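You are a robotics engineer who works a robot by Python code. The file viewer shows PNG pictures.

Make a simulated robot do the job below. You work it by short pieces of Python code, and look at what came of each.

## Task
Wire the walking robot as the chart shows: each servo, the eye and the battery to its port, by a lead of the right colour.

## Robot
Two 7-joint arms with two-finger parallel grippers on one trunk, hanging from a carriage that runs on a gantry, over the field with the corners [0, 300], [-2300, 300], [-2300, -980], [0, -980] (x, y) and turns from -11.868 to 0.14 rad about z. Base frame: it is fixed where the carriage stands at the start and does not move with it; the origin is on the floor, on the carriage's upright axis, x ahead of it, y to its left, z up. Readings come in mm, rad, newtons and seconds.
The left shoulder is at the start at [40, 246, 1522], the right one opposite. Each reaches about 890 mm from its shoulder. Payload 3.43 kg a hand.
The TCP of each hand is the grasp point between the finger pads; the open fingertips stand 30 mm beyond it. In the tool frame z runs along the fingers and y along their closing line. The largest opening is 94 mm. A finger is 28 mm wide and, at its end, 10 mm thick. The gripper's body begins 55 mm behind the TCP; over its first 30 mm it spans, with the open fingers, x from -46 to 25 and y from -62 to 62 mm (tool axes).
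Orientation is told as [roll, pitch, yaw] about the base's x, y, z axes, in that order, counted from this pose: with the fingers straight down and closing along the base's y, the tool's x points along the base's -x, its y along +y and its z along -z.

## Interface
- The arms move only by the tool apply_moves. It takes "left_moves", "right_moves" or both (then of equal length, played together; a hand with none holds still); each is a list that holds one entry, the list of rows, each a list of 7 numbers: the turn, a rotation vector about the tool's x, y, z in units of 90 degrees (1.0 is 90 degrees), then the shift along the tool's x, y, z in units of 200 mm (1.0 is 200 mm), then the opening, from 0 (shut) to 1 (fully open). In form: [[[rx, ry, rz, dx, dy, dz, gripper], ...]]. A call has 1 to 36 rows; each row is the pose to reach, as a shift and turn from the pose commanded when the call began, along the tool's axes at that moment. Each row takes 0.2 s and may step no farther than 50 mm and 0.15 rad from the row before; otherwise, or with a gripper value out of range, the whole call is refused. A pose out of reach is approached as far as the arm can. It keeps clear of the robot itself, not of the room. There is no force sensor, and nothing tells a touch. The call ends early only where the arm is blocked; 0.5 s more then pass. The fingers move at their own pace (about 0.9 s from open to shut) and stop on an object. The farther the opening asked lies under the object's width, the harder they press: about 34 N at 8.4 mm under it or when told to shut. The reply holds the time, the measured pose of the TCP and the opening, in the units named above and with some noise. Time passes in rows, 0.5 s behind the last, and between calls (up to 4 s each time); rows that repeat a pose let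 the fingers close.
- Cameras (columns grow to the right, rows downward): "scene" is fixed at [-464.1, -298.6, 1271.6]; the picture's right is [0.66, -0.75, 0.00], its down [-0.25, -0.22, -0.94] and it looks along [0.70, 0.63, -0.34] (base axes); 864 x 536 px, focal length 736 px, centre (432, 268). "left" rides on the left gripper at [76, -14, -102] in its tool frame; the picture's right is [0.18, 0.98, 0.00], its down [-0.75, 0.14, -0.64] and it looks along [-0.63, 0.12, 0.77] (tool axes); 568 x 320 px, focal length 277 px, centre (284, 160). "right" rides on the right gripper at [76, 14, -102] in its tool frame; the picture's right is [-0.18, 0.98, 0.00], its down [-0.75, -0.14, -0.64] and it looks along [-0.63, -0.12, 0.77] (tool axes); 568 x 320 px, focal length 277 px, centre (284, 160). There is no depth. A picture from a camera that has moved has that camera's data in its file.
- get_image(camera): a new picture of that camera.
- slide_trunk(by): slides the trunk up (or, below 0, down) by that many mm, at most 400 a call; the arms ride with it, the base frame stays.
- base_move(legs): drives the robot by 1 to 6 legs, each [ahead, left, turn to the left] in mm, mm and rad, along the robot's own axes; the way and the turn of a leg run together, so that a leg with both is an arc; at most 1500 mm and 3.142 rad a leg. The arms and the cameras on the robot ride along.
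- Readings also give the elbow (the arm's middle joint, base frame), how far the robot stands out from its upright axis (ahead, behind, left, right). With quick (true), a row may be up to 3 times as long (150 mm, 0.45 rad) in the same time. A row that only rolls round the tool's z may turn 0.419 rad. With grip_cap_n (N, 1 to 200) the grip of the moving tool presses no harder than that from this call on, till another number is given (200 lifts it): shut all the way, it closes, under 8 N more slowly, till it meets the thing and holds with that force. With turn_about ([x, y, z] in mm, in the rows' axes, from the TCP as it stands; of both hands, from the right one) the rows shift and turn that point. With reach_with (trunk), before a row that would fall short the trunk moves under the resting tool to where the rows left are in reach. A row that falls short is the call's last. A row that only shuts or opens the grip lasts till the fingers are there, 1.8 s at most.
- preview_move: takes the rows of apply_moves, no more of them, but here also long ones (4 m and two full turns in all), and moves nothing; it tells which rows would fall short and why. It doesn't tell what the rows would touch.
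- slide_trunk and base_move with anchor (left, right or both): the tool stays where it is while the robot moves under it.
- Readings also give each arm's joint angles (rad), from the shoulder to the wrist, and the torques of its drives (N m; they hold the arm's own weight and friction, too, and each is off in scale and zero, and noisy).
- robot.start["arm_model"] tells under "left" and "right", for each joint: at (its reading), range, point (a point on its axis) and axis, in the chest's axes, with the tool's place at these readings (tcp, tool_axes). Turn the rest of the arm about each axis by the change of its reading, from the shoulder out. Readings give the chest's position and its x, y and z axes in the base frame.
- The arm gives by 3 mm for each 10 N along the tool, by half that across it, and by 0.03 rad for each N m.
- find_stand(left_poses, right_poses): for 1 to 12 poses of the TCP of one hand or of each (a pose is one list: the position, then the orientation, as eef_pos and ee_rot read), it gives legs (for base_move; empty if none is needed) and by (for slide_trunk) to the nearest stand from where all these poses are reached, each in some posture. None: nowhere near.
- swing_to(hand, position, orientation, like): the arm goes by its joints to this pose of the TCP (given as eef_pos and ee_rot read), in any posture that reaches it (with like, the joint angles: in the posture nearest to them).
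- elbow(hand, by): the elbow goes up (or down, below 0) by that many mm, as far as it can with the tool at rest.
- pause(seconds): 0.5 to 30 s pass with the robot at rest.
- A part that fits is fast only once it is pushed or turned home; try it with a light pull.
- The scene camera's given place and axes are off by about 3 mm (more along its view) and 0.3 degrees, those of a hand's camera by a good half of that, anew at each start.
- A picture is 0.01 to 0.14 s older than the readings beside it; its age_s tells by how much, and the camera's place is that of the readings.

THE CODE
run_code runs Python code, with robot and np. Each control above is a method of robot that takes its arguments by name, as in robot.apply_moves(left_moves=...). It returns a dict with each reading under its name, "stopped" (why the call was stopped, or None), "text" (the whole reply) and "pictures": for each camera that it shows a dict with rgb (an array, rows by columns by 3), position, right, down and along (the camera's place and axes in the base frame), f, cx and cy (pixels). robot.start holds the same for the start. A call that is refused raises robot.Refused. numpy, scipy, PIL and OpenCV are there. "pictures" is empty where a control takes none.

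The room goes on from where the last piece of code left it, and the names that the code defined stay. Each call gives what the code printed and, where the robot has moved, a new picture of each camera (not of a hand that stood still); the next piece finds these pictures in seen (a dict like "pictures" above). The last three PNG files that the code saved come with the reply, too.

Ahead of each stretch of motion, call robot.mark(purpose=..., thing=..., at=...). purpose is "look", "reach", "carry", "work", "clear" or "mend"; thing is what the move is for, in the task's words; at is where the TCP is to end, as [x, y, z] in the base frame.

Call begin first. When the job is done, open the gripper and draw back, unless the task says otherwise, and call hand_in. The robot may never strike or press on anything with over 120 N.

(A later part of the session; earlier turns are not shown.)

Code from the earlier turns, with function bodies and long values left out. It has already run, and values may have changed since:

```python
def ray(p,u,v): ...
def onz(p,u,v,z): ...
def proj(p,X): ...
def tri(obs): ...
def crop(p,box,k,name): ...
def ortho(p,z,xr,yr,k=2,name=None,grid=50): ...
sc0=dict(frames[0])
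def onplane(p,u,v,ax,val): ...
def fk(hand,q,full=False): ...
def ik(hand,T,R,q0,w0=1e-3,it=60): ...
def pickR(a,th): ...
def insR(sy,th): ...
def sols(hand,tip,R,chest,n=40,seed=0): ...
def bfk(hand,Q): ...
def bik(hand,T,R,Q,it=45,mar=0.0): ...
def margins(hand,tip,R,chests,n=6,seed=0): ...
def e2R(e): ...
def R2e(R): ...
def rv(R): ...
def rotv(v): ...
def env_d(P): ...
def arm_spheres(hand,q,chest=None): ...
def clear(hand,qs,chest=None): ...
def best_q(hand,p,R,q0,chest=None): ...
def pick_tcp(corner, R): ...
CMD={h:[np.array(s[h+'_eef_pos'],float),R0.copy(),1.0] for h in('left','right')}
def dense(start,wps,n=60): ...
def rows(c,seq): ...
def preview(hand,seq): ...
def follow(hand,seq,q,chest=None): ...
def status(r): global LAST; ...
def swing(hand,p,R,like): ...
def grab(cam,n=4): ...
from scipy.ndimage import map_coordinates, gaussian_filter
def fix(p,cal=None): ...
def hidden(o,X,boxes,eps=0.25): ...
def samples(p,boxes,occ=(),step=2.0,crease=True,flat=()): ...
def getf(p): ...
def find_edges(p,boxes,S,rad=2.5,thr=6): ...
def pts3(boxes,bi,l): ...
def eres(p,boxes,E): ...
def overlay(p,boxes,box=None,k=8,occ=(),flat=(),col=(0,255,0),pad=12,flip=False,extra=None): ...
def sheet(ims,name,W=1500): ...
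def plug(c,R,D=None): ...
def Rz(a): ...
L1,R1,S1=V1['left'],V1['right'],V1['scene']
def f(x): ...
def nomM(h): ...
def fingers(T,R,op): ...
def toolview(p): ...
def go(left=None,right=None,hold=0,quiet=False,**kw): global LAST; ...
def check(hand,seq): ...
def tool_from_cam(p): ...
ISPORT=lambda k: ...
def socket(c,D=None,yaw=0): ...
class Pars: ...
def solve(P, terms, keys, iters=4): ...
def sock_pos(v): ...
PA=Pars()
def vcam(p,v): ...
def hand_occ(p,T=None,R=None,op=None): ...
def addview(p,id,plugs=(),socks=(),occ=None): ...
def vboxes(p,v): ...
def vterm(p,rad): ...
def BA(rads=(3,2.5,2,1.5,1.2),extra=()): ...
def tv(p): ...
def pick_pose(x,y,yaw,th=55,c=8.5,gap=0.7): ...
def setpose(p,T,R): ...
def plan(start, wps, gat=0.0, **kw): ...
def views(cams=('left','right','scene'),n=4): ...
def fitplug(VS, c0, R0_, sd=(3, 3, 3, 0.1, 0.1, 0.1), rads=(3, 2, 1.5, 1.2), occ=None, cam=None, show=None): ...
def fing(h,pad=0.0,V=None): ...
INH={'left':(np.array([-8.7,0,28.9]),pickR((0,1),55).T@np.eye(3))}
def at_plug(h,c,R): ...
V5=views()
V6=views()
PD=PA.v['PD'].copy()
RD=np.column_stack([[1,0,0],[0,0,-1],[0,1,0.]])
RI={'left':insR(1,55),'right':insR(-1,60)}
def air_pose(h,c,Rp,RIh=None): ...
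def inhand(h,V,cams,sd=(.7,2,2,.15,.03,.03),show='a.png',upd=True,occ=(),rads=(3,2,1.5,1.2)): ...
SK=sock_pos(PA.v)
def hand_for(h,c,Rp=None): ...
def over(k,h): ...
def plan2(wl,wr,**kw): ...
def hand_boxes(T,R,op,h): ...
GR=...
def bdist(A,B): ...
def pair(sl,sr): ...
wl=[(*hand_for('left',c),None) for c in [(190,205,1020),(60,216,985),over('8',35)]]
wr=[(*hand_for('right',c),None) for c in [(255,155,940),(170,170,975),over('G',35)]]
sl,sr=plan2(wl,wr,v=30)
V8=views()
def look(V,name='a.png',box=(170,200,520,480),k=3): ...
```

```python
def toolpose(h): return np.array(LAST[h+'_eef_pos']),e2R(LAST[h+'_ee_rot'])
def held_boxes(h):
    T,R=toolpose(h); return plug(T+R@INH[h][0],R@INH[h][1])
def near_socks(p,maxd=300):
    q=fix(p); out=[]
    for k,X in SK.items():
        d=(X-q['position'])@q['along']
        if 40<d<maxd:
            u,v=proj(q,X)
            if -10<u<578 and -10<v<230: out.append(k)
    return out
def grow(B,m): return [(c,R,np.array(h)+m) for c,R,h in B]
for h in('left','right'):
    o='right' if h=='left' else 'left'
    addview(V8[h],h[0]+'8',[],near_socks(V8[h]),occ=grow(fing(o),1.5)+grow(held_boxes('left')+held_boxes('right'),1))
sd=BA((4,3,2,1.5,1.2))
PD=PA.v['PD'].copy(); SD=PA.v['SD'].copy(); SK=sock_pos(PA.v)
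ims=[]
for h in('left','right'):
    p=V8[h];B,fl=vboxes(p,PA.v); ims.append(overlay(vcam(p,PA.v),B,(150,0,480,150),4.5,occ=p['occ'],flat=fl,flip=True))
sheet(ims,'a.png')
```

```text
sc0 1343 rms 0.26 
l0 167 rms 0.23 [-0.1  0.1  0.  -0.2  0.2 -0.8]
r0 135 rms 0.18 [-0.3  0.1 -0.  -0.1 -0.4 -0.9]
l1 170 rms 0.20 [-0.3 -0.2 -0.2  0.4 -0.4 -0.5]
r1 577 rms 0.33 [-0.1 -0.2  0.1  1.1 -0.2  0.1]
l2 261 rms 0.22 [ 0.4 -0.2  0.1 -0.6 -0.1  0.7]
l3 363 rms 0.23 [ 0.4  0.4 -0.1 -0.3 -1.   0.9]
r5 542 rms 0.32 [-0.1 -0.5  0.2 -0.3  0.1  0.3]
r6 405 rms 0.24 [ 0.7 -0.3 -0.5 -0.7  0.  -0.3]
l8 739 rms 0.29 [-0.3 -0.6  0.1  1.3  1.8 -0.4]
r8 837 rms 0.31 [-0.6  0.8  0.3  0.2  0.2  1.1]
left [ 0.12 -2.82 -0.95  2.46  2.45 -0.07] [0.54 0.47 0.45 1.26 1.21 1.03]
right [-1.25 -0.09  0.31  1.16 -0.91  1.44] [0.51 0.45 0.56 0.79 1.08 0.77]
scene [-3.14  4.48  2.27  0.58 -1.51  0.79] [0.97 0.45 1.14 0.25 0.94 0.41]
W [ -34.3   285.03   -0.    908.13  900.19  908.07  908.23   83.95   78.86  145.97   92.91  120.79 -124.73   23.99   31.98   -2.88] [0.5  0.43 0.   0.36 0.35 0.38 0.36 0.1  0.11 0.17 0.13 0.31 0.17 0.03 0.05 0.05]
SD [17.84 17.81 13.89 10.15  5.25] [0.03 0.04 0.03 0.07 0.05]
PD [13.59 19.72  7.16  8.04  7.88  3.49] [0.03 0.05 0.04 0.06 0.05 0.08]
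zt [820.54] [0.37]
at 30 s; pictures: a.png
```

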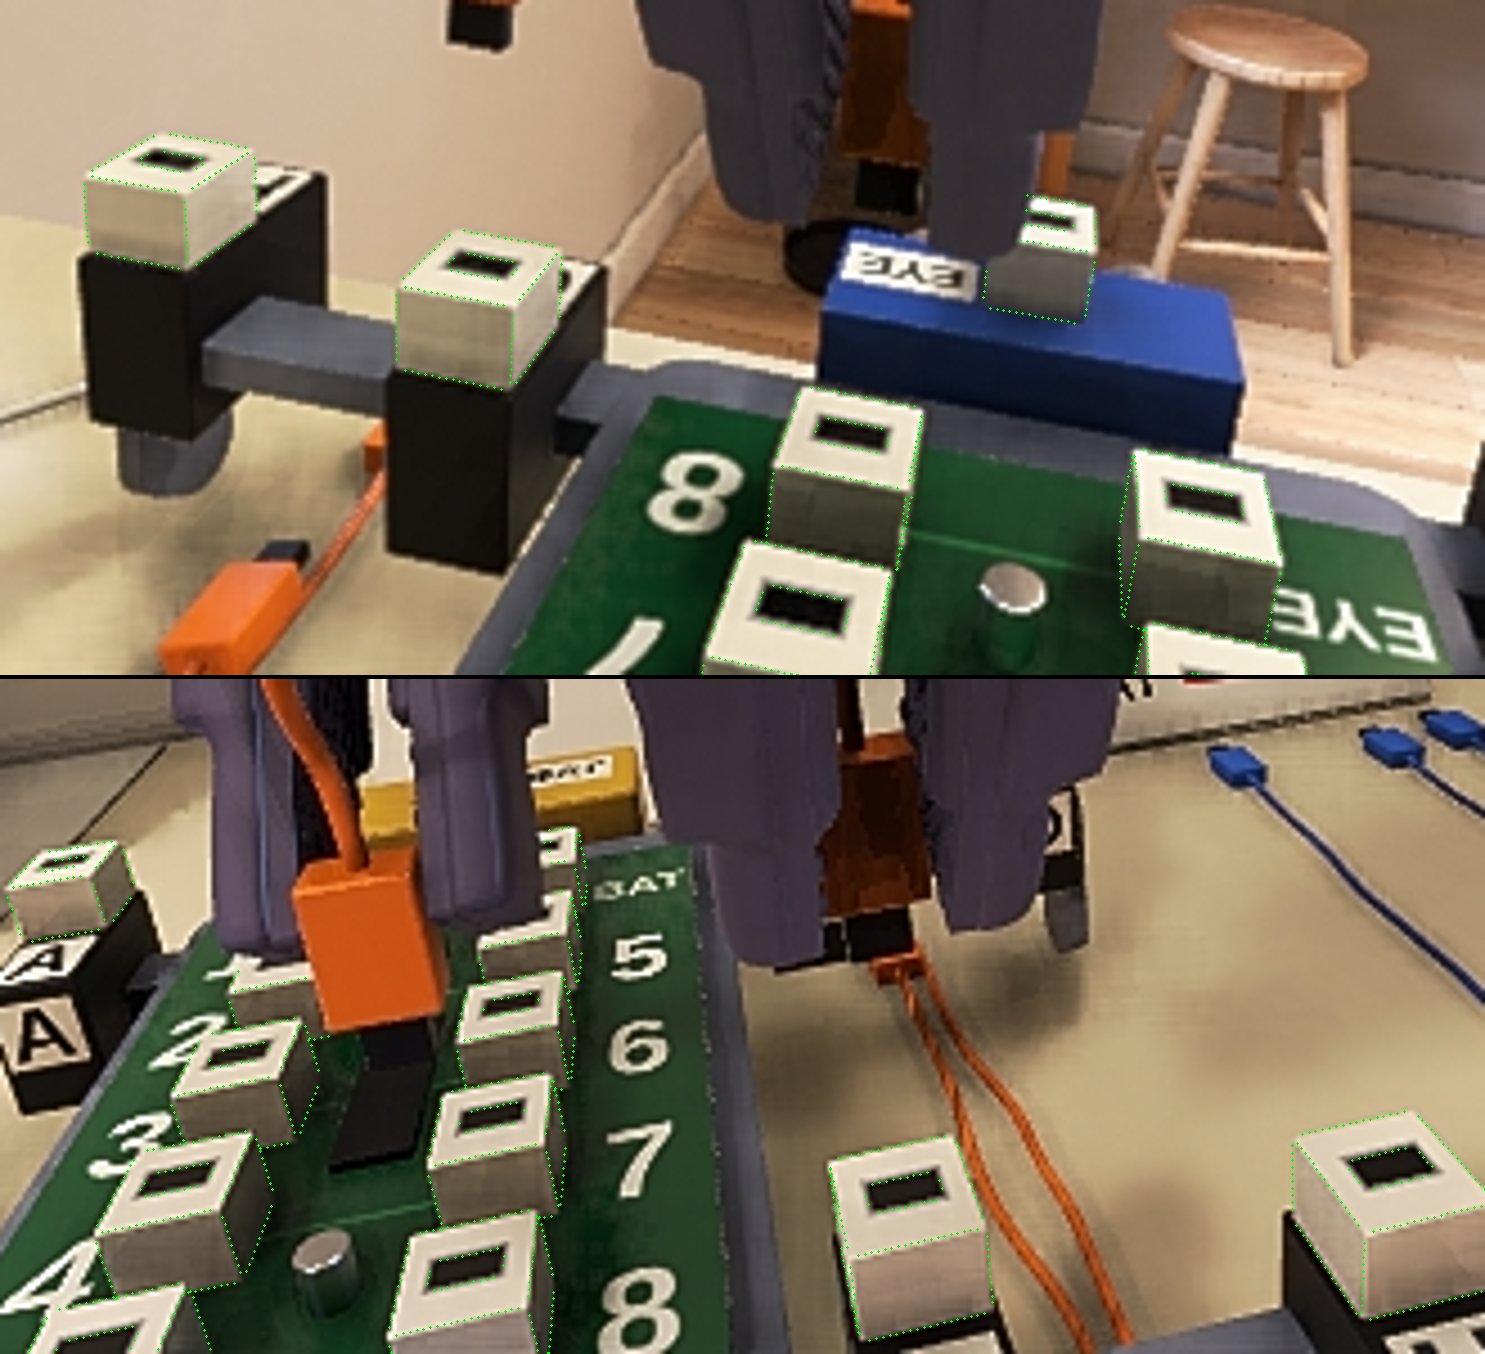

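```python
FILLED={}   # socket -> colour
HOME_H=[0.0]
def filled_boxes(): return [plug(SK[k]+[0,0,PD[1]/2+HOME_H[0]],RD)[0] for k in FILLED]
def hover(V,tg,show='a.png',upd=True,use_scene=True,rads=(4,3,2,1.5,1.2),sdin=(.5,1.5,1.5,.04,.02,.02),tongue=True,cams=('left','right')):
    # tg: hand -> socket. Registers the hand cameras on the sockets and fits the held plugs.
    P=Pars()
    for h in('left','right'): P.add('d'+h,np.zeros(6),[.7]*3+[.0015]*3)
    for h in tg: P.add('x'+h,np.zeros(6),sdin)
    def tp(h,v):
        T,R=toolpose(h); return T+v['d'+h][:3],rotv(v['d'+h][3:])@R
    def cam(c,v):
        if c=='scene': return fix(V[c])
        q=dict(V[c]); setpose(q,*tp(c,v)); return fix(q)
    def pp(h,v):
        T,R=tp(h,v); Rp=R@INH[h][1]; x=v['x'+h]; return T+R@INH[h][0]+Rp@x[:3],Rp@rotv(x[3:])
    socks={c:near_socks(V[c],330) for c in cams}
    occ0=fing('left')+fing('right')+filled_boxes()
    def boxes(c,v):
        B=[]
        for h in tg: B+=plug(*pp(h,v))[:2 if tongue else 1]
        fl=[]
        for k in socks.get(c,[]): B+=socket(SK[k],SD,PA.v['W'][2]); fl.append(len(B)-1)
        return B,tuple(fl)
    cs=list(cams)+(['scene'] if use_scene else [])
    sb=[socket(SK[k])[0] for k in SK]
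    for rad in rads:
        T=[]
        for c in cs:
            q=cam(c,P.v); q['F']=getf(V[c]); B,fl=boxes(c,P.v); oc=occ0+sb+([b for h in('left','right') for b in hand_boxes(*toolpose(h),13,h)[4:]] if c=='scene' else [])
            E=find_edges(q,B,samples(q,B,oc,step=1.5,flat=fl),rad)
            T.append((lambda v,c=c,E=E:eres(cam(c,v),boxes(c,v)[0],E)/(0.35 if c!='scene' else 1.2),list(P.v),1.5))
        sd=solve(P,T,list(P.v),2)
    print('  fit',[(len(t[0](P.v)),round(float(np.sqrt(np.mean(t[0](P.v)**2))*.35),2)) if len(t[0](P.v)) else 0 for t in T],'d',[(P.v['d'+h]*[1,1,1,1e3,1e3,1e3]).round(1) for h in('left','right')])
    out={}
    for h,k in tg.items():
        c,R=pp(h,P.v); tip=c+R[:,1]*(PD[1]/2+PD[4]); out[h]=(c,R,tip-SK[k],tp(h,P.v))
        print(h,k,'tip-slot',(tip-SK[k]).round(2),'tilt',np.degrees(rv(R@RD.T)).round(1),'inhand change',P.v['x'+h][:3].round(2),np.degrees(P.v['x'+h][3:]).round(1),'sd',sd['x'+h][:3].round(2))
    if show:
        ims=[]
        for h,k in tg.items():
            for c in cams:
                q=cam(c,P.v); B=plug(*pp(h,P.v))+socket(SK[k])
                if (B[0][0]-q['position'])@q['along']<30: continue
                uv=proj(q,B[0][0])
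                if not(0<uv[0]<568 and 0<uv[1]<260): continue
                im=overlay(q,B,k=5,pad=7,occ=occ0,flat=(3,),flip=True); ims.append(im)
        sheet(ims,show)
    if upd:
        for h in tg:
            T,R=tp(h,P.v); c,Rp=pp(h,P.v); INH[h]=(R.T@(c-T),R.T@Rp)
    return out
H=hover(V8,{'left':'8','right':'G'})
```

```text
fit [(1156, 0.29), (1331, 0.32), (23, 0.15)] d [array([-0.2,  0.1, -0.7,  1.7, -0. ,  1.8]), array([0.7, 0.5, 0.5, 0. , 1.4, 0. ])]
left 8 tip-slot [-1.11  0.95 35.91] tilt [-3.3 -1.3 -0.5] inhand change [-0.67 -0.23  1.35] [-3.4  0.4 -1.4] sd [0.05 0.05 0.11]
right G tip-slot [ 0.69  1.32 36.32] tilt [ 1.  -1.2 -1. ] inhand change [-0.04 -0.47 -0.34] [ 0.9  0.9 -1. ] sd [0.04 0.05 0.09]
at 30 s; pictures: a.png
```

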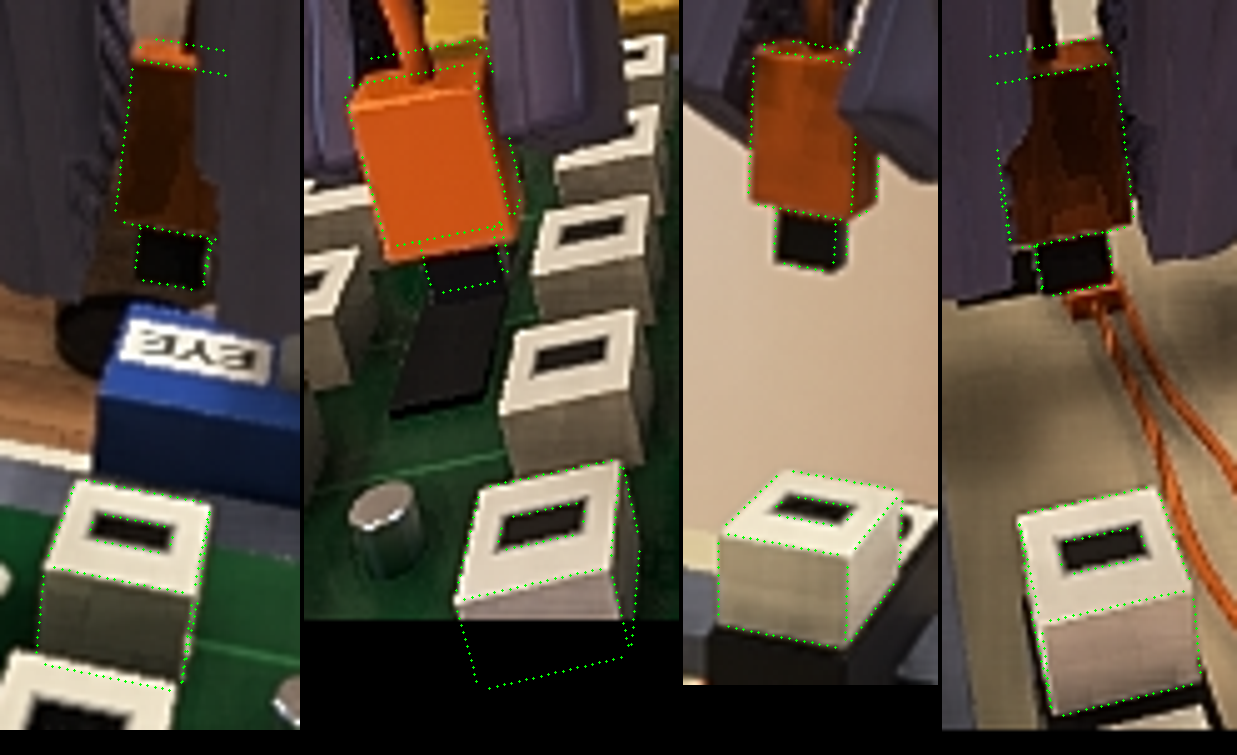

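```python
def grads(p):
    if 'GX' not in p:
        F=getf(p); p['GX']=gaussian_filter(F,(0.6,0.6,0),order=(0,1,0)); p['GY']=gaussian_filter(F,(0.6,0.6,0),order=(1,0,0))
    return p['GX'],p['GY']
def coarse(items,c,R,rng=(2,3,3),st=0.4,occ=(),tongue=True):
    # items: (view, camera); grid over shifts in the plug's axes
    g=np.stack(np.meshgrid(*[np.arange(-r,r+1e-6,st) for r in rng],indexing='ij'),-1).reshape(-1,3); tot=np.zeros(len(g))
    for p,q in items:
        B=plug(c,R)[:2 if tongue else 1]; S=samples(q,B,occ,step=2.0)
        if len(S)<4: continue
        X=pts3(B,np.array([a[0] for a in S]),np.array([a[1] for a in S])); n=np.array([a[2] for a in S]); w=np.where([a[3] for a in S],0.5,1)
        uv=proj(q,X[None]+(g@R.T)[:,None])-0.5; GX,GY=grads(p); m=0
        for ch in range(3): m=m+(map_coordinates(GX[...,ch],[uv[...,1],uv[...,0]],order=1)*n[:,0]+map_coordinates(GY[...,ch],[uv[...,1],uv[...,0]],order=1)*n[:,1])**2
        tot+=(np.minimum(np.sqrt(m),35)*w).sum(1)*(0.4 if p['cam']=='scene' else 1)
    return g[tot.argmax()]
import inspect
def hover(V,tg,show='a.png',upd=True,use_scene=False,rads=(1.6,1.3,1.1),sdin=(.6,2,2,.03,.012,.012),tongue=True,cams=('left','right'),rng=(1.6,2.8,2.8),k=5):
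    P=Pars()
    for h in('left','right'): P.add('d'+h,np.zeros(6),[.7]*3+[.0015]*3)
    for h in tg: P.add('x'+h,np.zeros(6),sdin)
    def tp(h,v):
        T,R=toolpose(h); return T+v['d'+h][:3],rotv(v['d'+h][3:])@R
    def cam(c,v):
        if c=='scene': return fix(V[c])
        q=dict(V[c]); setpose(q,*tp(c,v)); return fix(q)
    def pp(h,v):
        T,R=tp(h,v); Rp=R@INH[h][1]; x=v['x'+h]; return T+R@INH[h][0]+Rp@x[:3],Rp@rotv(x[3:])
    socks={c:near_socks(V[c],330) for c in cams}
    occ0=fing('left')+fing('right')+filled_boxes(); hb=[b for h in tg for b in grow(held_boxes(h),1)]
    def boxes(c,v,pl=True):
        B=[]
        if pl:
            for h in tg: B+=plug(*pp(h,v))[:2 if tongue else 1]
        fl=[]
        for kk in socks.get(c,[]): B+=socket(SK[kk],SD,PA.v['W'][2]); fl.append(len(B)-1)
        return B,tuple(fl)
    cs=list(cams)+(['scene'] if use_scene else [])
    sb=[socket(SK[kk])[0] for kk in SK]
    big=[b for h in('left','right') for b in hand_boxes(*toolpose(h),13,h)[4:]]
    def run(rad,pl):
        T=[]
        for c in (cs if pl else cams):
            q=cam(c,P.v); q['F']=getf(V[c]); B,fl=boxes(c,P.v,pl); oc=occ0+sb+(big if c=='scene' else [])+([] if pl else hb)
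            E=find_edges(q,B,samples(q,B,oc,step=1.5,flat=fl),rad)
            T.append((lambda v,c=c,E=E:eres(cam(c,v),boxes(c,v,pl)[0],E)/(0.35 if c!='scene' else 1.0),list(P.v),1.5))
        return T,solve(P,T,list(P.v) if pl else['dleft','dright'],2)
    for rad in(3.5,2.5,1.5): run(rad,False)
    for h in tg:
        P.v['x'+h][:3]=coarse([(V[c],cam(c,P.v)) for c in cs],*pp(h,P.v),rng=rng,occ=occ0+sb,tongue=tongue)
    for rad in rads: T,sd=run(rad,True)
    print('  fit',[(len(t[0](P.v)),round(float(np.sqrt(np.mean(t[0](P.v)**2))*.35),2)) if len(t[0](P.v)) else 0 for t in T],'d',[(P.v['d'+h]*[1,1,1,1e3,1e3,1e3]).round(1) for h in('left','right')])
    out={}
    for h,kk in tg.items():
        c,R=pp(h,P.v); tip=c+R[:,1]*(PD[1]/2+PD[4]); out[h]=(c,R,tip-SK[kk],tp(h,P.v))
        print(h,kk,'tip-slot',(tip-SK[kk]).round(2),'tilt',np.degrees(rv(R@RD.T)).round(1),'inhand change',P.v['x'+h][:3].round(2),np.degrees(P.v['x'+h][3:]).round(1),'sd',sd['x'+h][:3].round(2))
    if show:
        ims=[]
        for h,kk in tg.items():
            for c in cs:
                q=cam(c,P.v); B=plug(*pp(h,P.v))+socket(SK[kk])
                if (B[0][0]-q['position'])@q['along']<30: continue
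                uv=proj(q,B[0][0])
                if c!='scene' and not(0<uv[0]<568 and 0<uv[1]<260): continue
                ims.append(overlay(q,B,k=k if c!='scene' else k*1.3,pad=7,occ=occ0,flat=(3,),flip=c!='scene'))
        sheet(ims,show)
    if upd:
        for h in tg:
            T,R=tp(h,P.v); c,Rp=pp(h,P.v); INH[h]=(R.T@(c-T),R.T@Rp)
    return out
INH['left']=(np.array([-8.9,0.1,29.5]),pickR((0,1),55).T)
INH['right']=(INH['right'][0],RI['right'].T@RD)
H=hover(V8,{'left':'8','right':'G'}); print(INH)
```

```text
fit [(1161, 0.29), (1370, 0.3)] d [array([-0.2,  0.1, -0.7,  1.5,  0.2,  1.6]), array([ 0.6,  0.4,  0.6,  0.3,  0.8, -0.3])]
left 8 tip-slot [-0.86 -0.47 34.96] tilt [-0.7 -0.4 -0.6] inhand change [-0.14  0.65 -0.85] [-0.8  0.5 -0.5] sd [0.04 0.04 0.08]
right G tip-slot [ 0.66  1.36 36.31] tilt [ 1.  -1.1 -1.7] inhand change [0.04 0.08 0.13] [-1.3  0.  -0.9] sd [0.04 0.05 0.09]
{'left': (array([-9.23, -0.04, 30.52]), array([[-0.01,  0.56,  0.83],
       [ 1.  ,  0.01,  0.01],
       [-0.  ,  0.83, -0.56]])), 'right': (array([-2.08,  0.09, 28.78]), array([[-0.01,  0.52, -0.85],
       [-1.  , -0.02, -0.  ],
       [-0.01,  0.85,  0.52]]))}
at 30 s; pictures: a.png
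```

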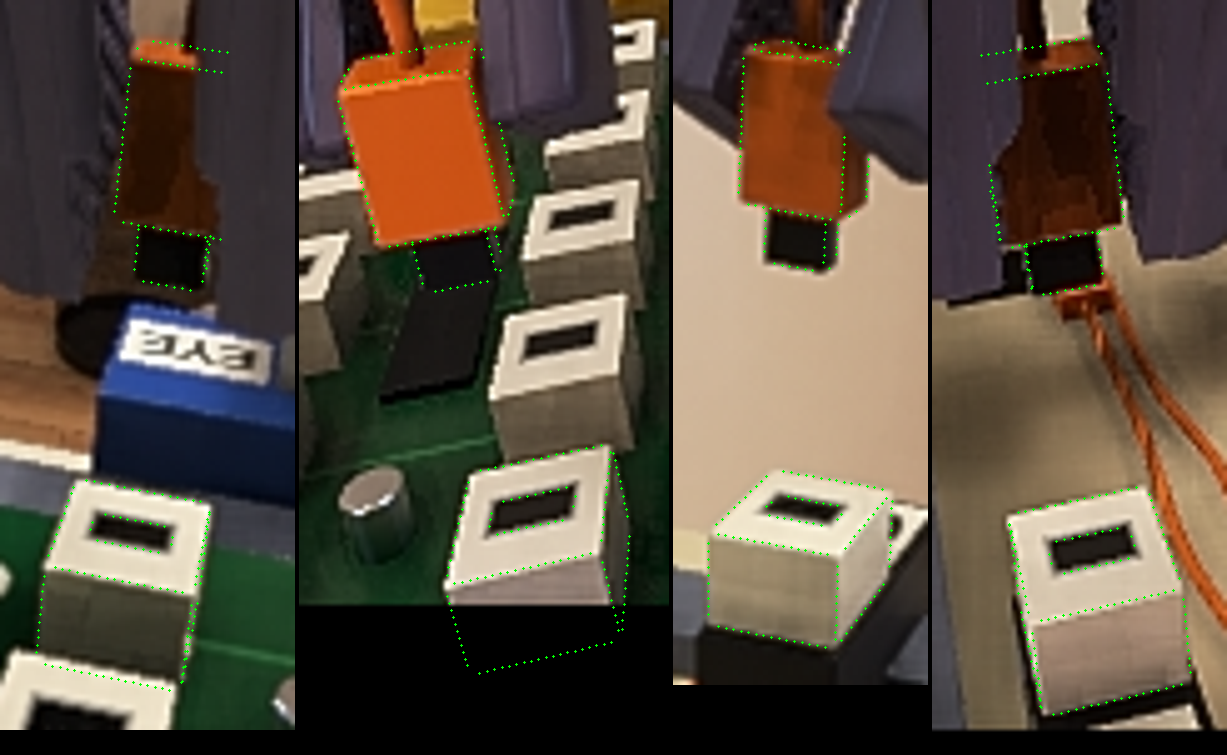

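```python
def corrected(h,k,height,H,gain=1.0,rot=True):
    c,R,e,(T,Rt)=H[h]; dR=(Rz(PA.v['W'][2])@RD)@R.T if rot else np.eye(3)
    tip=SK[k]+e; new=SK[k]+np.array([e[0]*(1-gain),e[1]*(1-gain),height])
    Tn=new+dR@(T-tip)
    return CMD[h][0]+(Tn-T),dR@CMD[h][1]
tg={'left':'8','right':'G'}
sl,sr=plan2(*[[(*corrected(h,tg[h],3,H),None)] for h in tg],v=14)
robot.mark(purpose='carry',thing='orange lead to port 8 and servo G',at=sl[-1][0].tolist())
r=go(left=sl,right=sr,hold=1)
```

```text
l [-10.7 241.2 941.1] err [-0.8 -1.   0.8] [-4. -0. -1.] op 12.5 q [ 0.3   1.22 -2.11  1.96  0.27 -0.11  0.01]
r [ 49.4 188.6 951.6] err [-0.3  0.5  0.2] [-0. -3. -3.] op 12.9 q [ 0.23  0.13 -1.75  1.61 -0.15 -0.9   0.39]
t 32.0 chest [-0.3, -0.1, 1522.6]
at 32 s; pictures: scene, right, left
```

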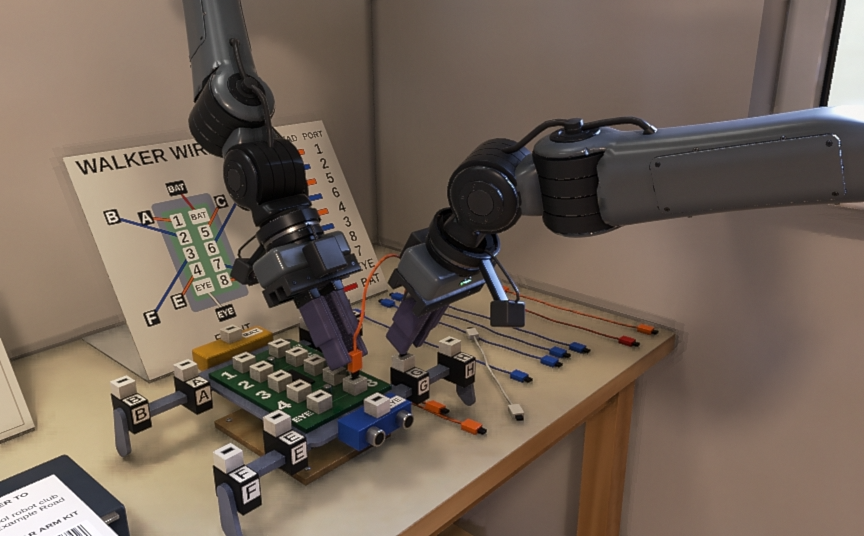

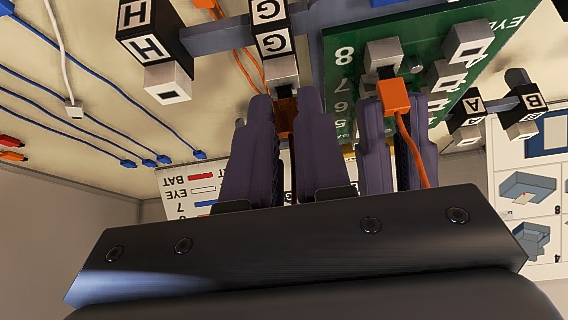

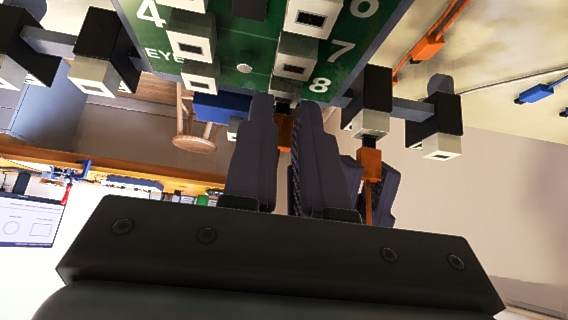

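```python
V=views(); H=hover(V,tg,rng=(.8,.8,.8),k=7,sdin=(.3,.5,.5,.01,.01,.01))
```

```text
fit [(1339, 0.33), (1249, 0.3)] d [array([ 0.7,  1.1, -0.9,  0.1,  0.8, -1.2]), array([ 0.7,  0.4, -0.5,  0.1,  1. , -0.9])]
left 8 tip-slot [ 0.38 -0.93  2.41] tilt [-0.6  0.1 -0.3] inhand change [-0.02 -0.05  0.05] [-0.2  0.3  0.2] sd [0.04 0.04 0.07]
right G tip-slot [ 0.01 -0.53  1.66] tilt [-0.9 -0.2 -0.5] inhand change [-0.18  0.02  0.11] [-0.8  0.3 -0.2] sd [0.04 0.04 0.08]
at 32 s; pictures: a.png
```

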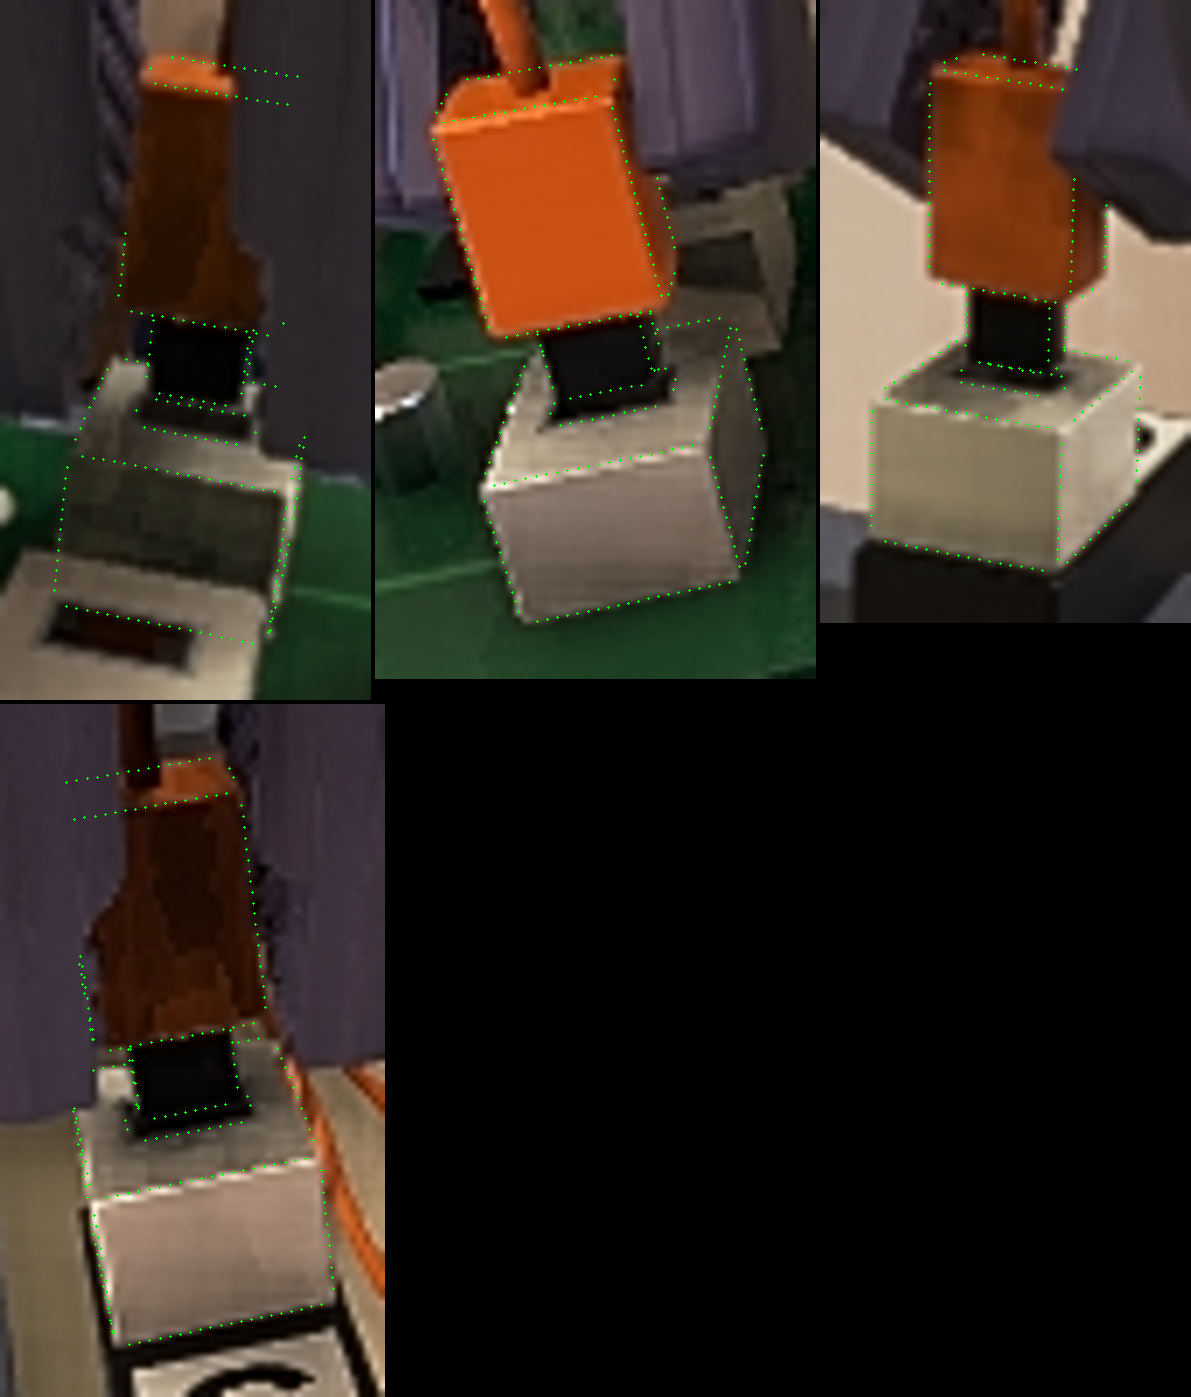

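```python
def press_rows(h,k,H,depths):
    return [(*corrected(h,k,d,H,rot=False),CMD[h][2]) for d in depths]
dep=[1.2,-0.5,-3,-6,-8.5,-9.5]
robot.mark(purpose='work',thing='orange lead into port 8 and servo G',at=press_rows('left','8',H,dep)[-1][0].tolist())
t0=[np.array(LAST[h+'_joint torques']) for h in tg]
r=go(left=press_rows('left','8',H,dep),right=press_rows('right','G',H,dep),hold=1)
print([np.array(r[h+'_joint torques'])-t for h,t in zip(tg,t0)])
```

```text
l [-10.8 242.1 931.2] err [-0.5 -1.   2.8] [-9. -0. -1.] op 12.5 q [ 0.29  1.2  -2.1   1.93  0.28 -0.09  0.02]
r [ 50.  188.4 943.2] err [ 0.4 -0.2  3. ] [ 1. -3. -4.] op 12.9 q [ 0.23  0.12 -1.76  1.59 -0.13 -0.88  0.38]
t 33.4 chest [-0.2, -0.3, 1522.7]
[array([ 0.62,  1.43,  0.55, -3.86,  0.  , -0.82, -0.02]), array([-1.28,  0.72, -0.71, -2.69, -0.33, -0.34, -0.1 ])]
at 33 s; pictures: scene, right, left
```

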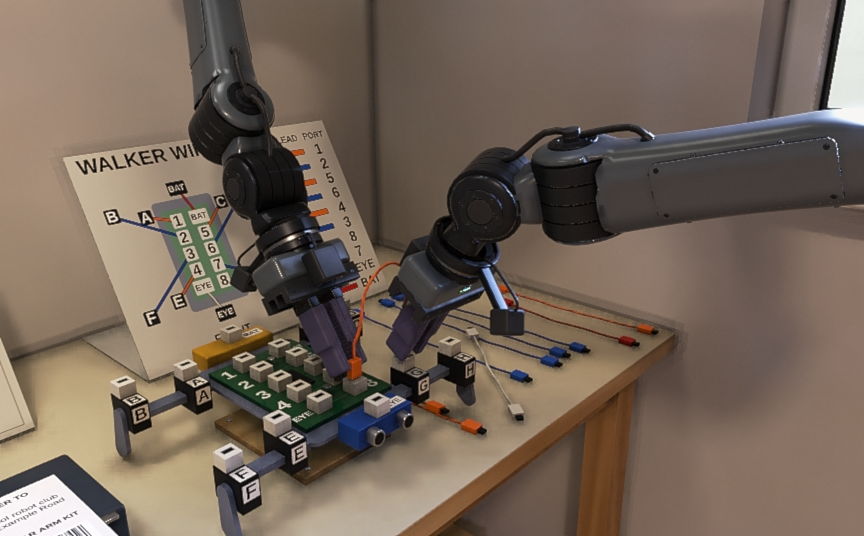

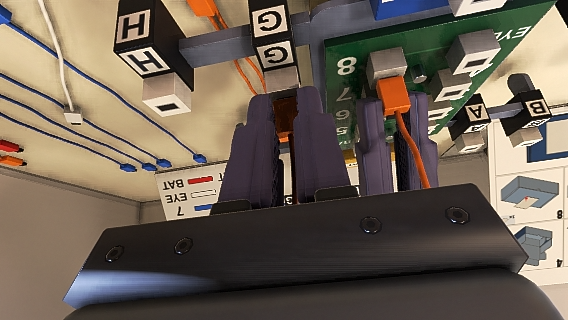

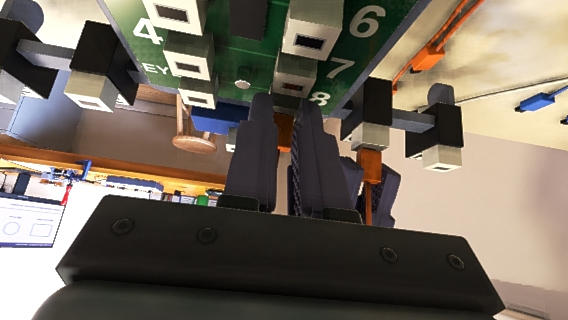

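```python
V=views(); H=hover(V,tg,rng=(.8,2.4,1.6),k=7,sdin=(.3,2,1,.05,.01,.01),tongue=False,upd=False)
```

```text
fit [(1378, 0.36), (1161, 0.32)] d [array([ 0.3,  1.2, -0. ,  1.2, -0.5, -1.1]), array([ 0. ,  1. ,  0. , -1.2,  0.3, -0.6])]
left 8 tip-slot [-0.24  0.62 -6.59] tilt [-0.3 -0.  -0.5] inhand change [-0.16  0.07  0.5 ] [ 0.5  0.2 -0.1] sd [0.04 0.04 0.08]
right G tip-slot [-0.19  0.13 -6.52] tilt [-1.6 -0.2 -0.5] inhand change [-0.17  0.29  0.46] [-0.7 -0.1 -0.1] sd [0.04 0.05 0.09]
at 33 s; pictures: a.png
```

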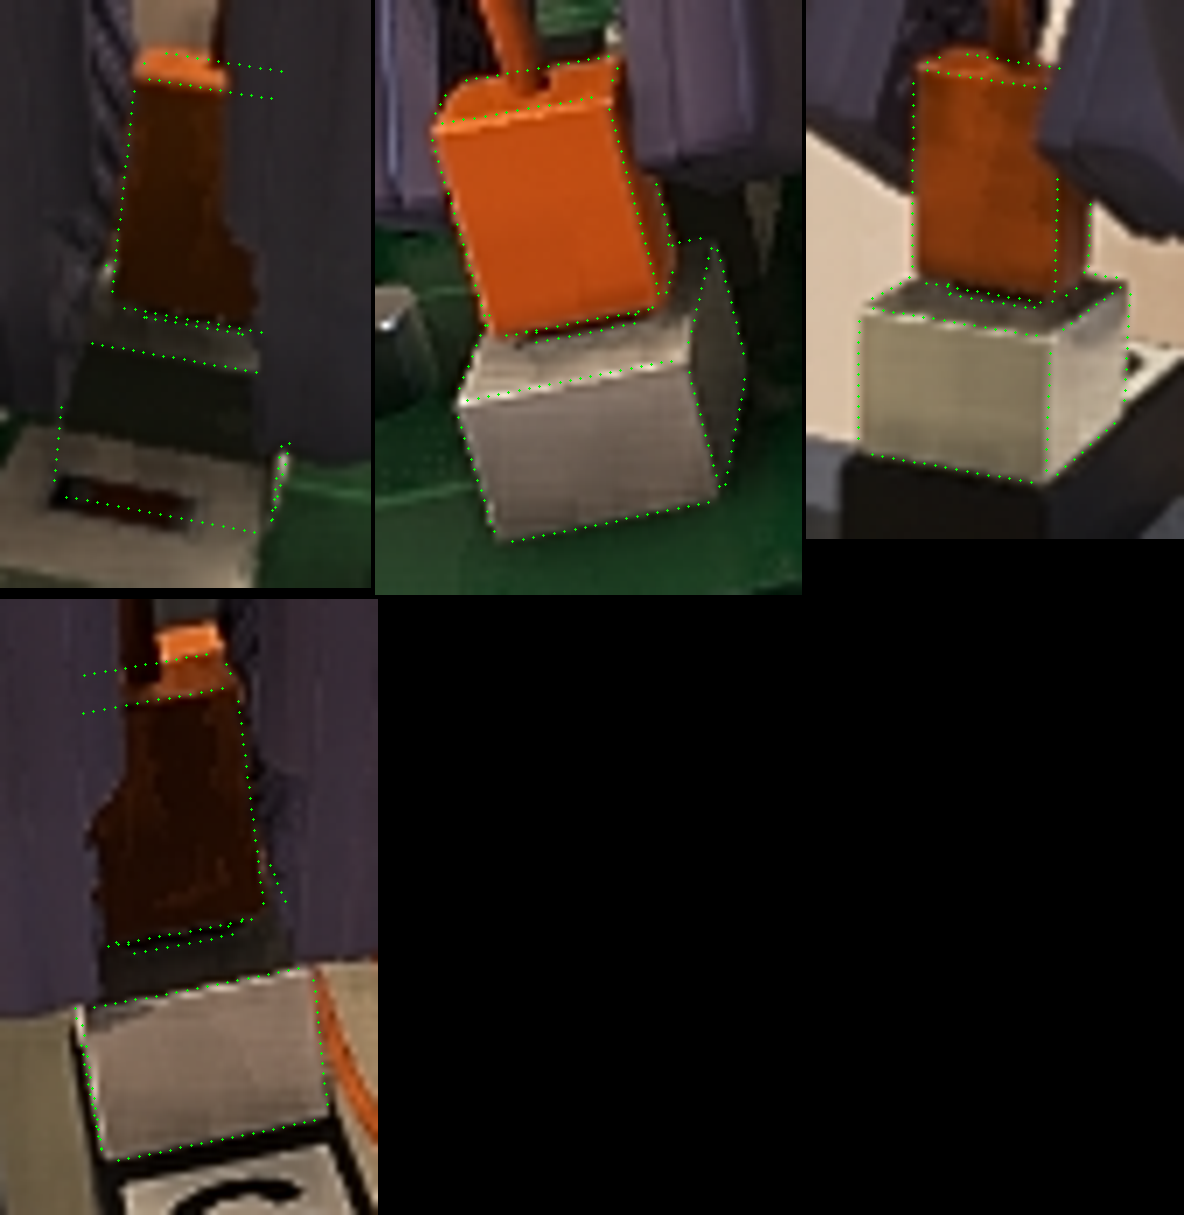

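```python
def dz(h,ds,g=None): return [(CMD[h][0]+[0,0,d],CMD[h][1],CMD[h][2] if g is None else g) for d in ds]
def force(h,tau0=None):
    q=np.array(LAST[h+'_joint angles']); T,R,pts,axs=fk(h,q,True); J=np.cross(axs,T+R@[0,0,30]-pts)/1000
    return np.linalg.lstsq(J,np.array(LAST[h+'_joint torques'])-tau0,rcond=None)[0]
print([force(h,t) for h,t in zip(tg,t0)])
r=go(left=dz('left',[-1.5,-3]),right=dz('right',[-1.5,-3]),hold=1)
print([force(h,t) for h,t in zip(tg,t0)])
V=views(); H=hover(V,tg,rng=(.8,2.4,1.6),k=7,sdin=(.3,2,1,.05,.01,.01),tongue=False,upd=False)
```

```text
[array([ 0.44,  2.16, -8.01]), array([-1.48,  5.22, -9.15])]
l [-10.4 242.7 929.2] err [-0.1 -0.4  3.8] [-12.  -4.  -0.] op 12.5 q [ 0.29  1.19 -2.1   1.92  0.28 -0.09  0.02]
r [ 49.1 188.2 941.2] err [-0.5 -0.4  4. ] [ 5. -3. -4.] op 12.9 q [ 0.23  0.12 -1.76  1.58 -0.13 -0.87  0.38]
t 34.1 chest [-0.2, -0.1, 1522.9]
[array([ -0.57,   0.51, -14.7 ]), array([ 0.06, -1.21, -8.1 ])]
  fit [(1351, 0.35), (1124, 0.32)] d [array([-0.2,  0.7,  0.6,  1.2,  1.4, -1.5]), array([ 1. ,  1.1,  0.3, -0.8,  2.4,  0.9])]
left 8 tip-slot [-0.09 -0.56 -7.69] tilt [-1.8  0.1 -0.5] inhand change [ 0.08 -0.11 -0.25] [-0.9  0.2  0.1] sd [0.04 0.04 0.08]
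right G tip-slot [  0.84  -2.31 -10.35] tilt [-2.2  0.2 -0.5] inhand change [ 0.94  2.52 -1.73] [-1.5  0.   0.2] sd [0.05 0.07 0.13]
at 34 s; pictures: scene, a.png
```

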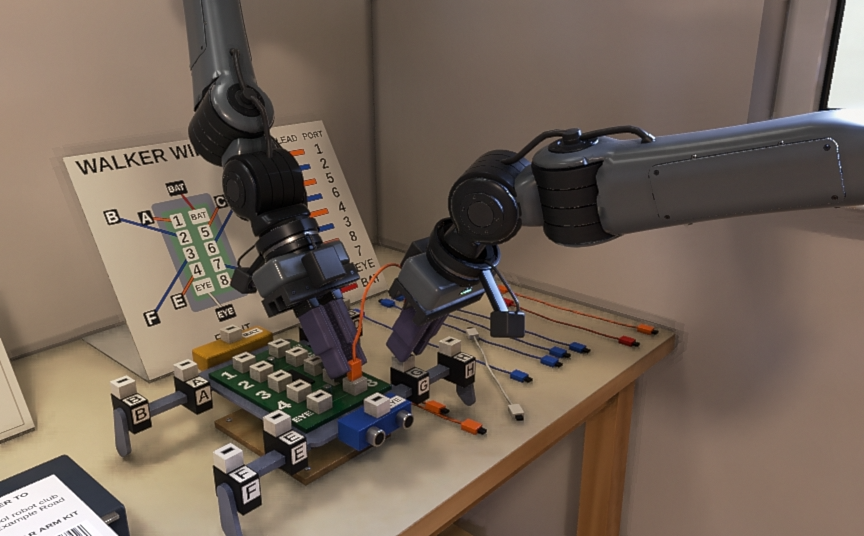

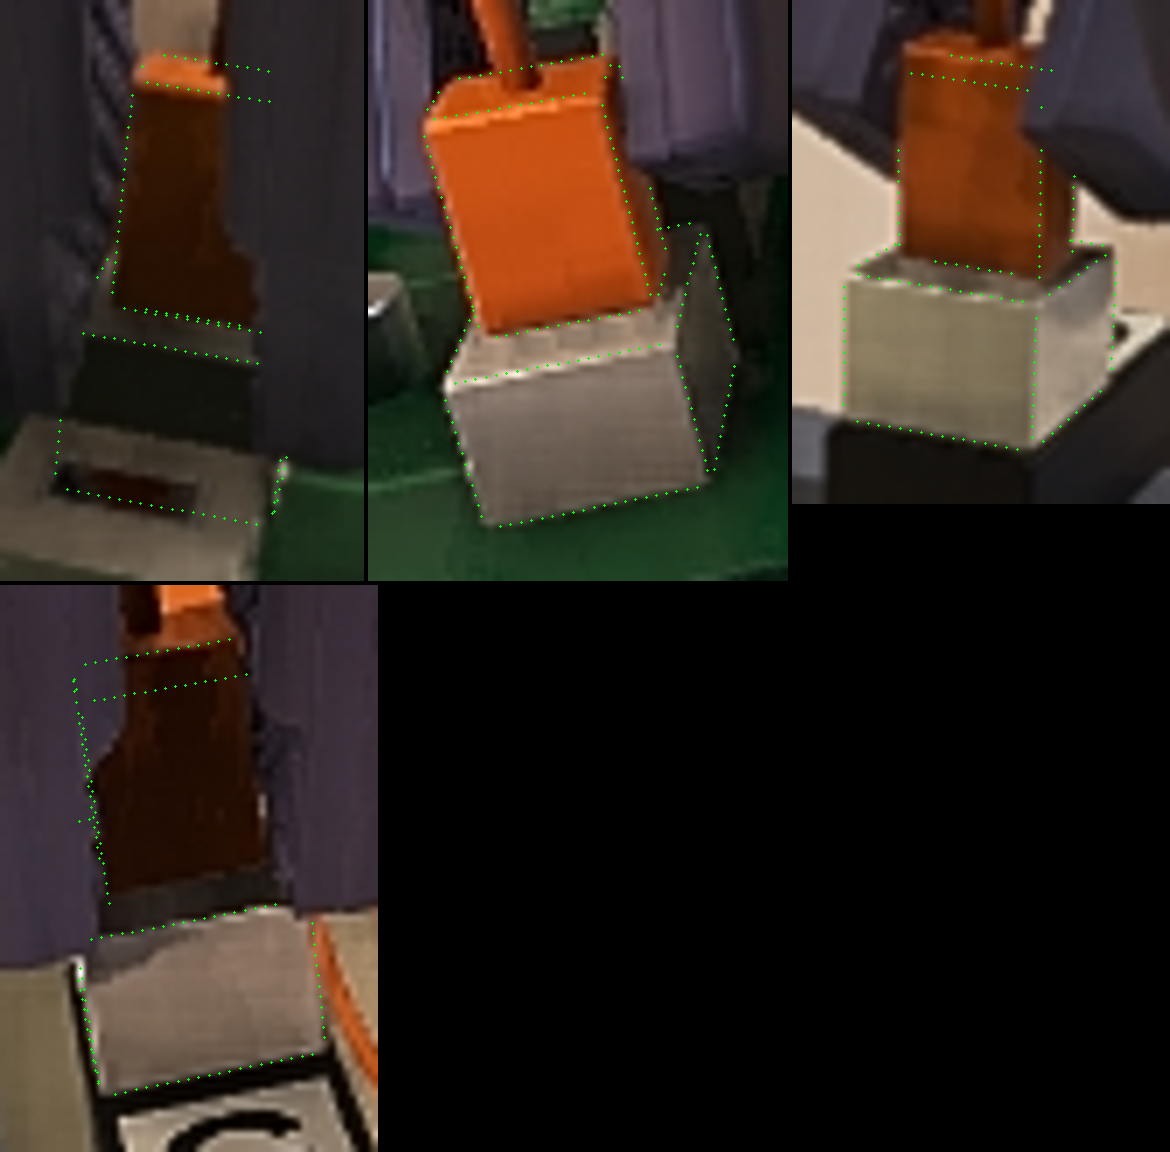

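```python
robot.mark(purpose='work',thing='orange lead: light pull on both plugs',at=(CMD['left'][0]+[0,0,6]).tolist())
r=go(left=dz('left',[3,6]),right=dz('right',[3,6]),hold=1)
print([force(h,t) for h,t in zip(tg,t0)])
V=views(); H=hover(V,tg,rng=(.4,.8,.8),k=7,sdin=(.3,1,1,.05,.01,.01),tongue=False,upd=False)
```

```text
l [-10.4 242.3 929.5] err [-0.1 -0.8 -1.9] [-3. -2. -1.] op 12.5 q [ 0.29  1.2  -2.1   1.93  0.28 -0.1   0.02]
r [ 49.1 188.3 941.3] err [-0.5 -0.3 -1.9] [ 1. -3. -3.] op 12.9 q [ 0.23  0.12 -1.75  1.58 -0.14 -0.88  0.38]
t 34.8 chest [-0.4, -0.2, 1522.2]
[array([0.41, 3.36, 1.08]), array([-0.35,  1.55, -0.93])]
  fit [(1369, 0.34), (1153, 0.33)] d [array([-0.2,  0.8,  0.6,  2.6, -0.3, -1.5]), array([ 1. ,  1.1,  0.3, -1.7,  1.8, -0.4])]
left 8 tip-slot [-0.07 -0.48 -7.65] tilt [-1.3  0.  -0.5] inhand change [ 0.07 -0.12 -0.22] [-0.9  0.1  0.1] sd [0.04 0.04 0.08]
right G tip-slot [ 0.06  0.1  -7.63] tilt [ 0.3  0.1 -0.2] inhand change [ 0.15 -0.24 -0.16] [ 1.2 -0.3  0.2] sd [0.07 0.04 0.09]
at 35 s; pictures: scene, a.png
```

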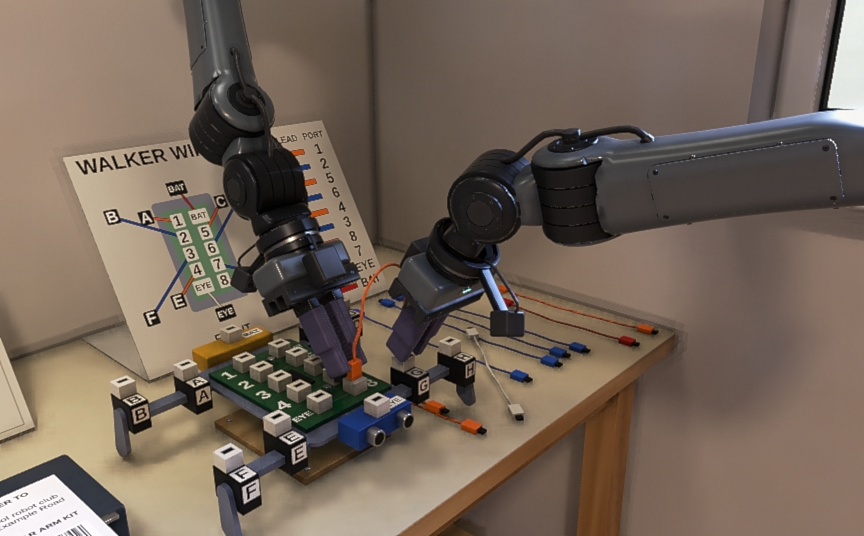

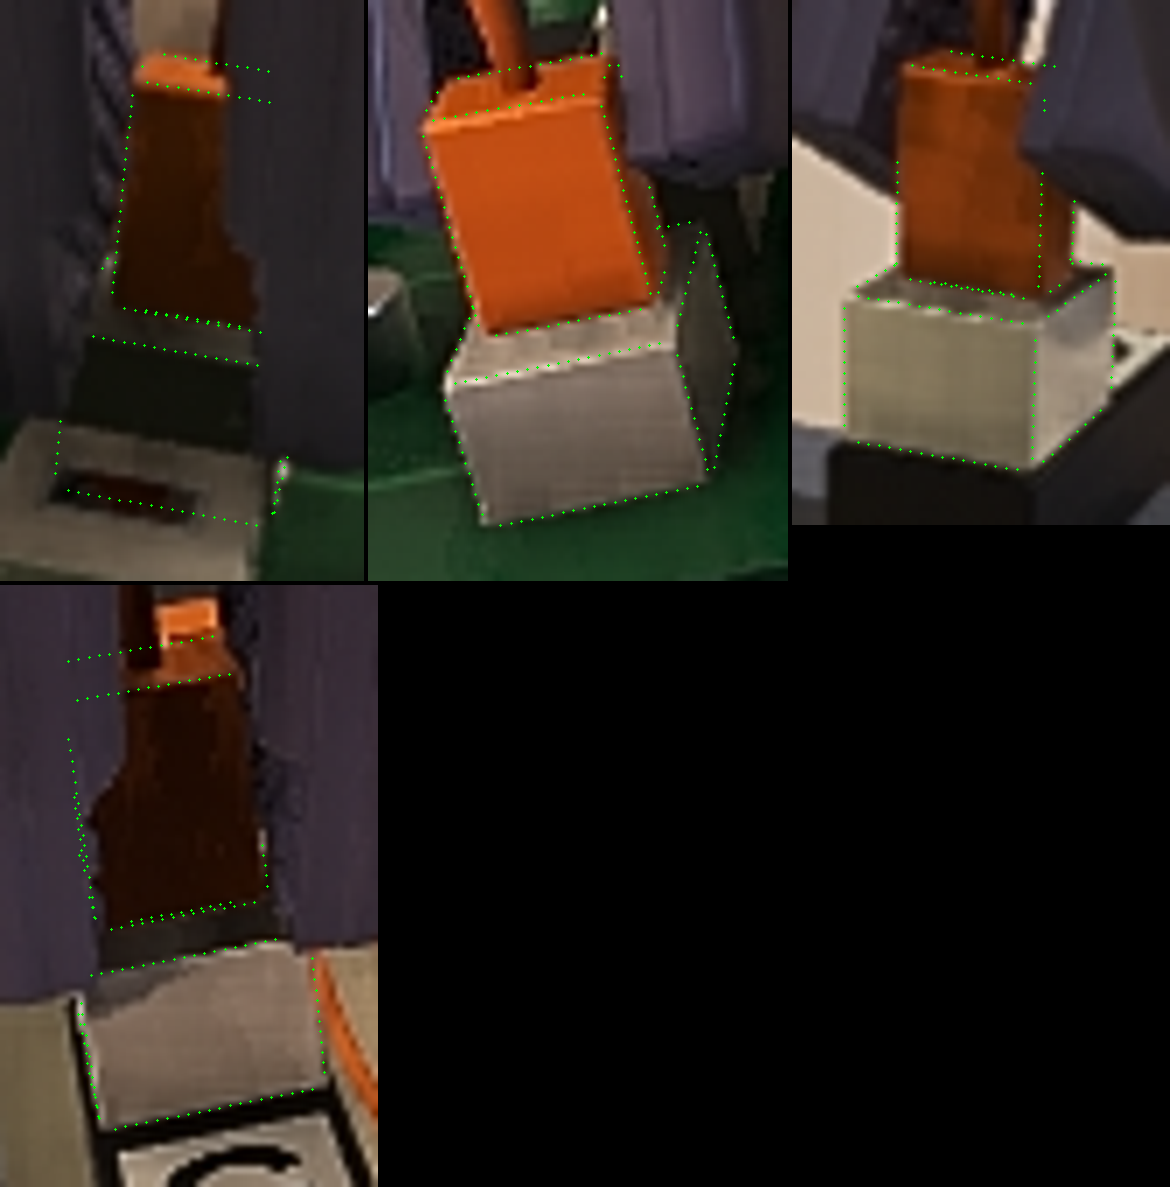

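```python
FILLED['8']='orange';FILLED['G']='orange';HOME_H[0]=0.2
def vfix(p): return vcam(p,PA.v) if 'id' in p else fix(p)
X,e=tri([(vfix(L1),201.5,141.3),(vfix(sc0),472.5,333.3),(vfix(V6['right']),274,152)]); print(X,e)
best=None
cW,RW=fitplug([L1,sc0,V6['right'],V5['right']],X,Rz(-0.66),sd=(2,2,2,.3,.3,.2),cam=vfix,show='a.png',rads=(3,2.5,2,1.5,1.2))
print(cW,RW,np.degrees(rv(Rz(-np.arctan2(RW[0,1],RW[1,1])).T@RW)))
for z in(821.7,): print([onz(vfix(L1),u,v,z).round(1) for u,v in[(215.5,115),(212.5,125),(206,151),(203,163),(201.5,180)]])
```

```text
[280.46 293.23 827.54] [array([1.1, 0.1]), array([0.1, 0.2]), array([0.8, 0.3])]
  fit [(80, 0.27), (22, 0.36), (39, 0.41), (24, 0.3)] sd [0.06 0.07 0.09] [0.6 0.9 0.4]
[280.39 293.64 826.82] [[ 0.78  0.62 -0.02]
 [-0.62  0.78 -0.05]
 [-0.02  0.05  1.  ]] [3.07 0.94 0.03]
[array([288. , 319. , 821.7]), array([286.4, 309.4, 821.7]), array([283.6, 284.5, 821.7]), array([282.3, 272.8, 821.7]), array([282.9, 256.6, 821.7])]
at 35 s; pictures: a.png
```

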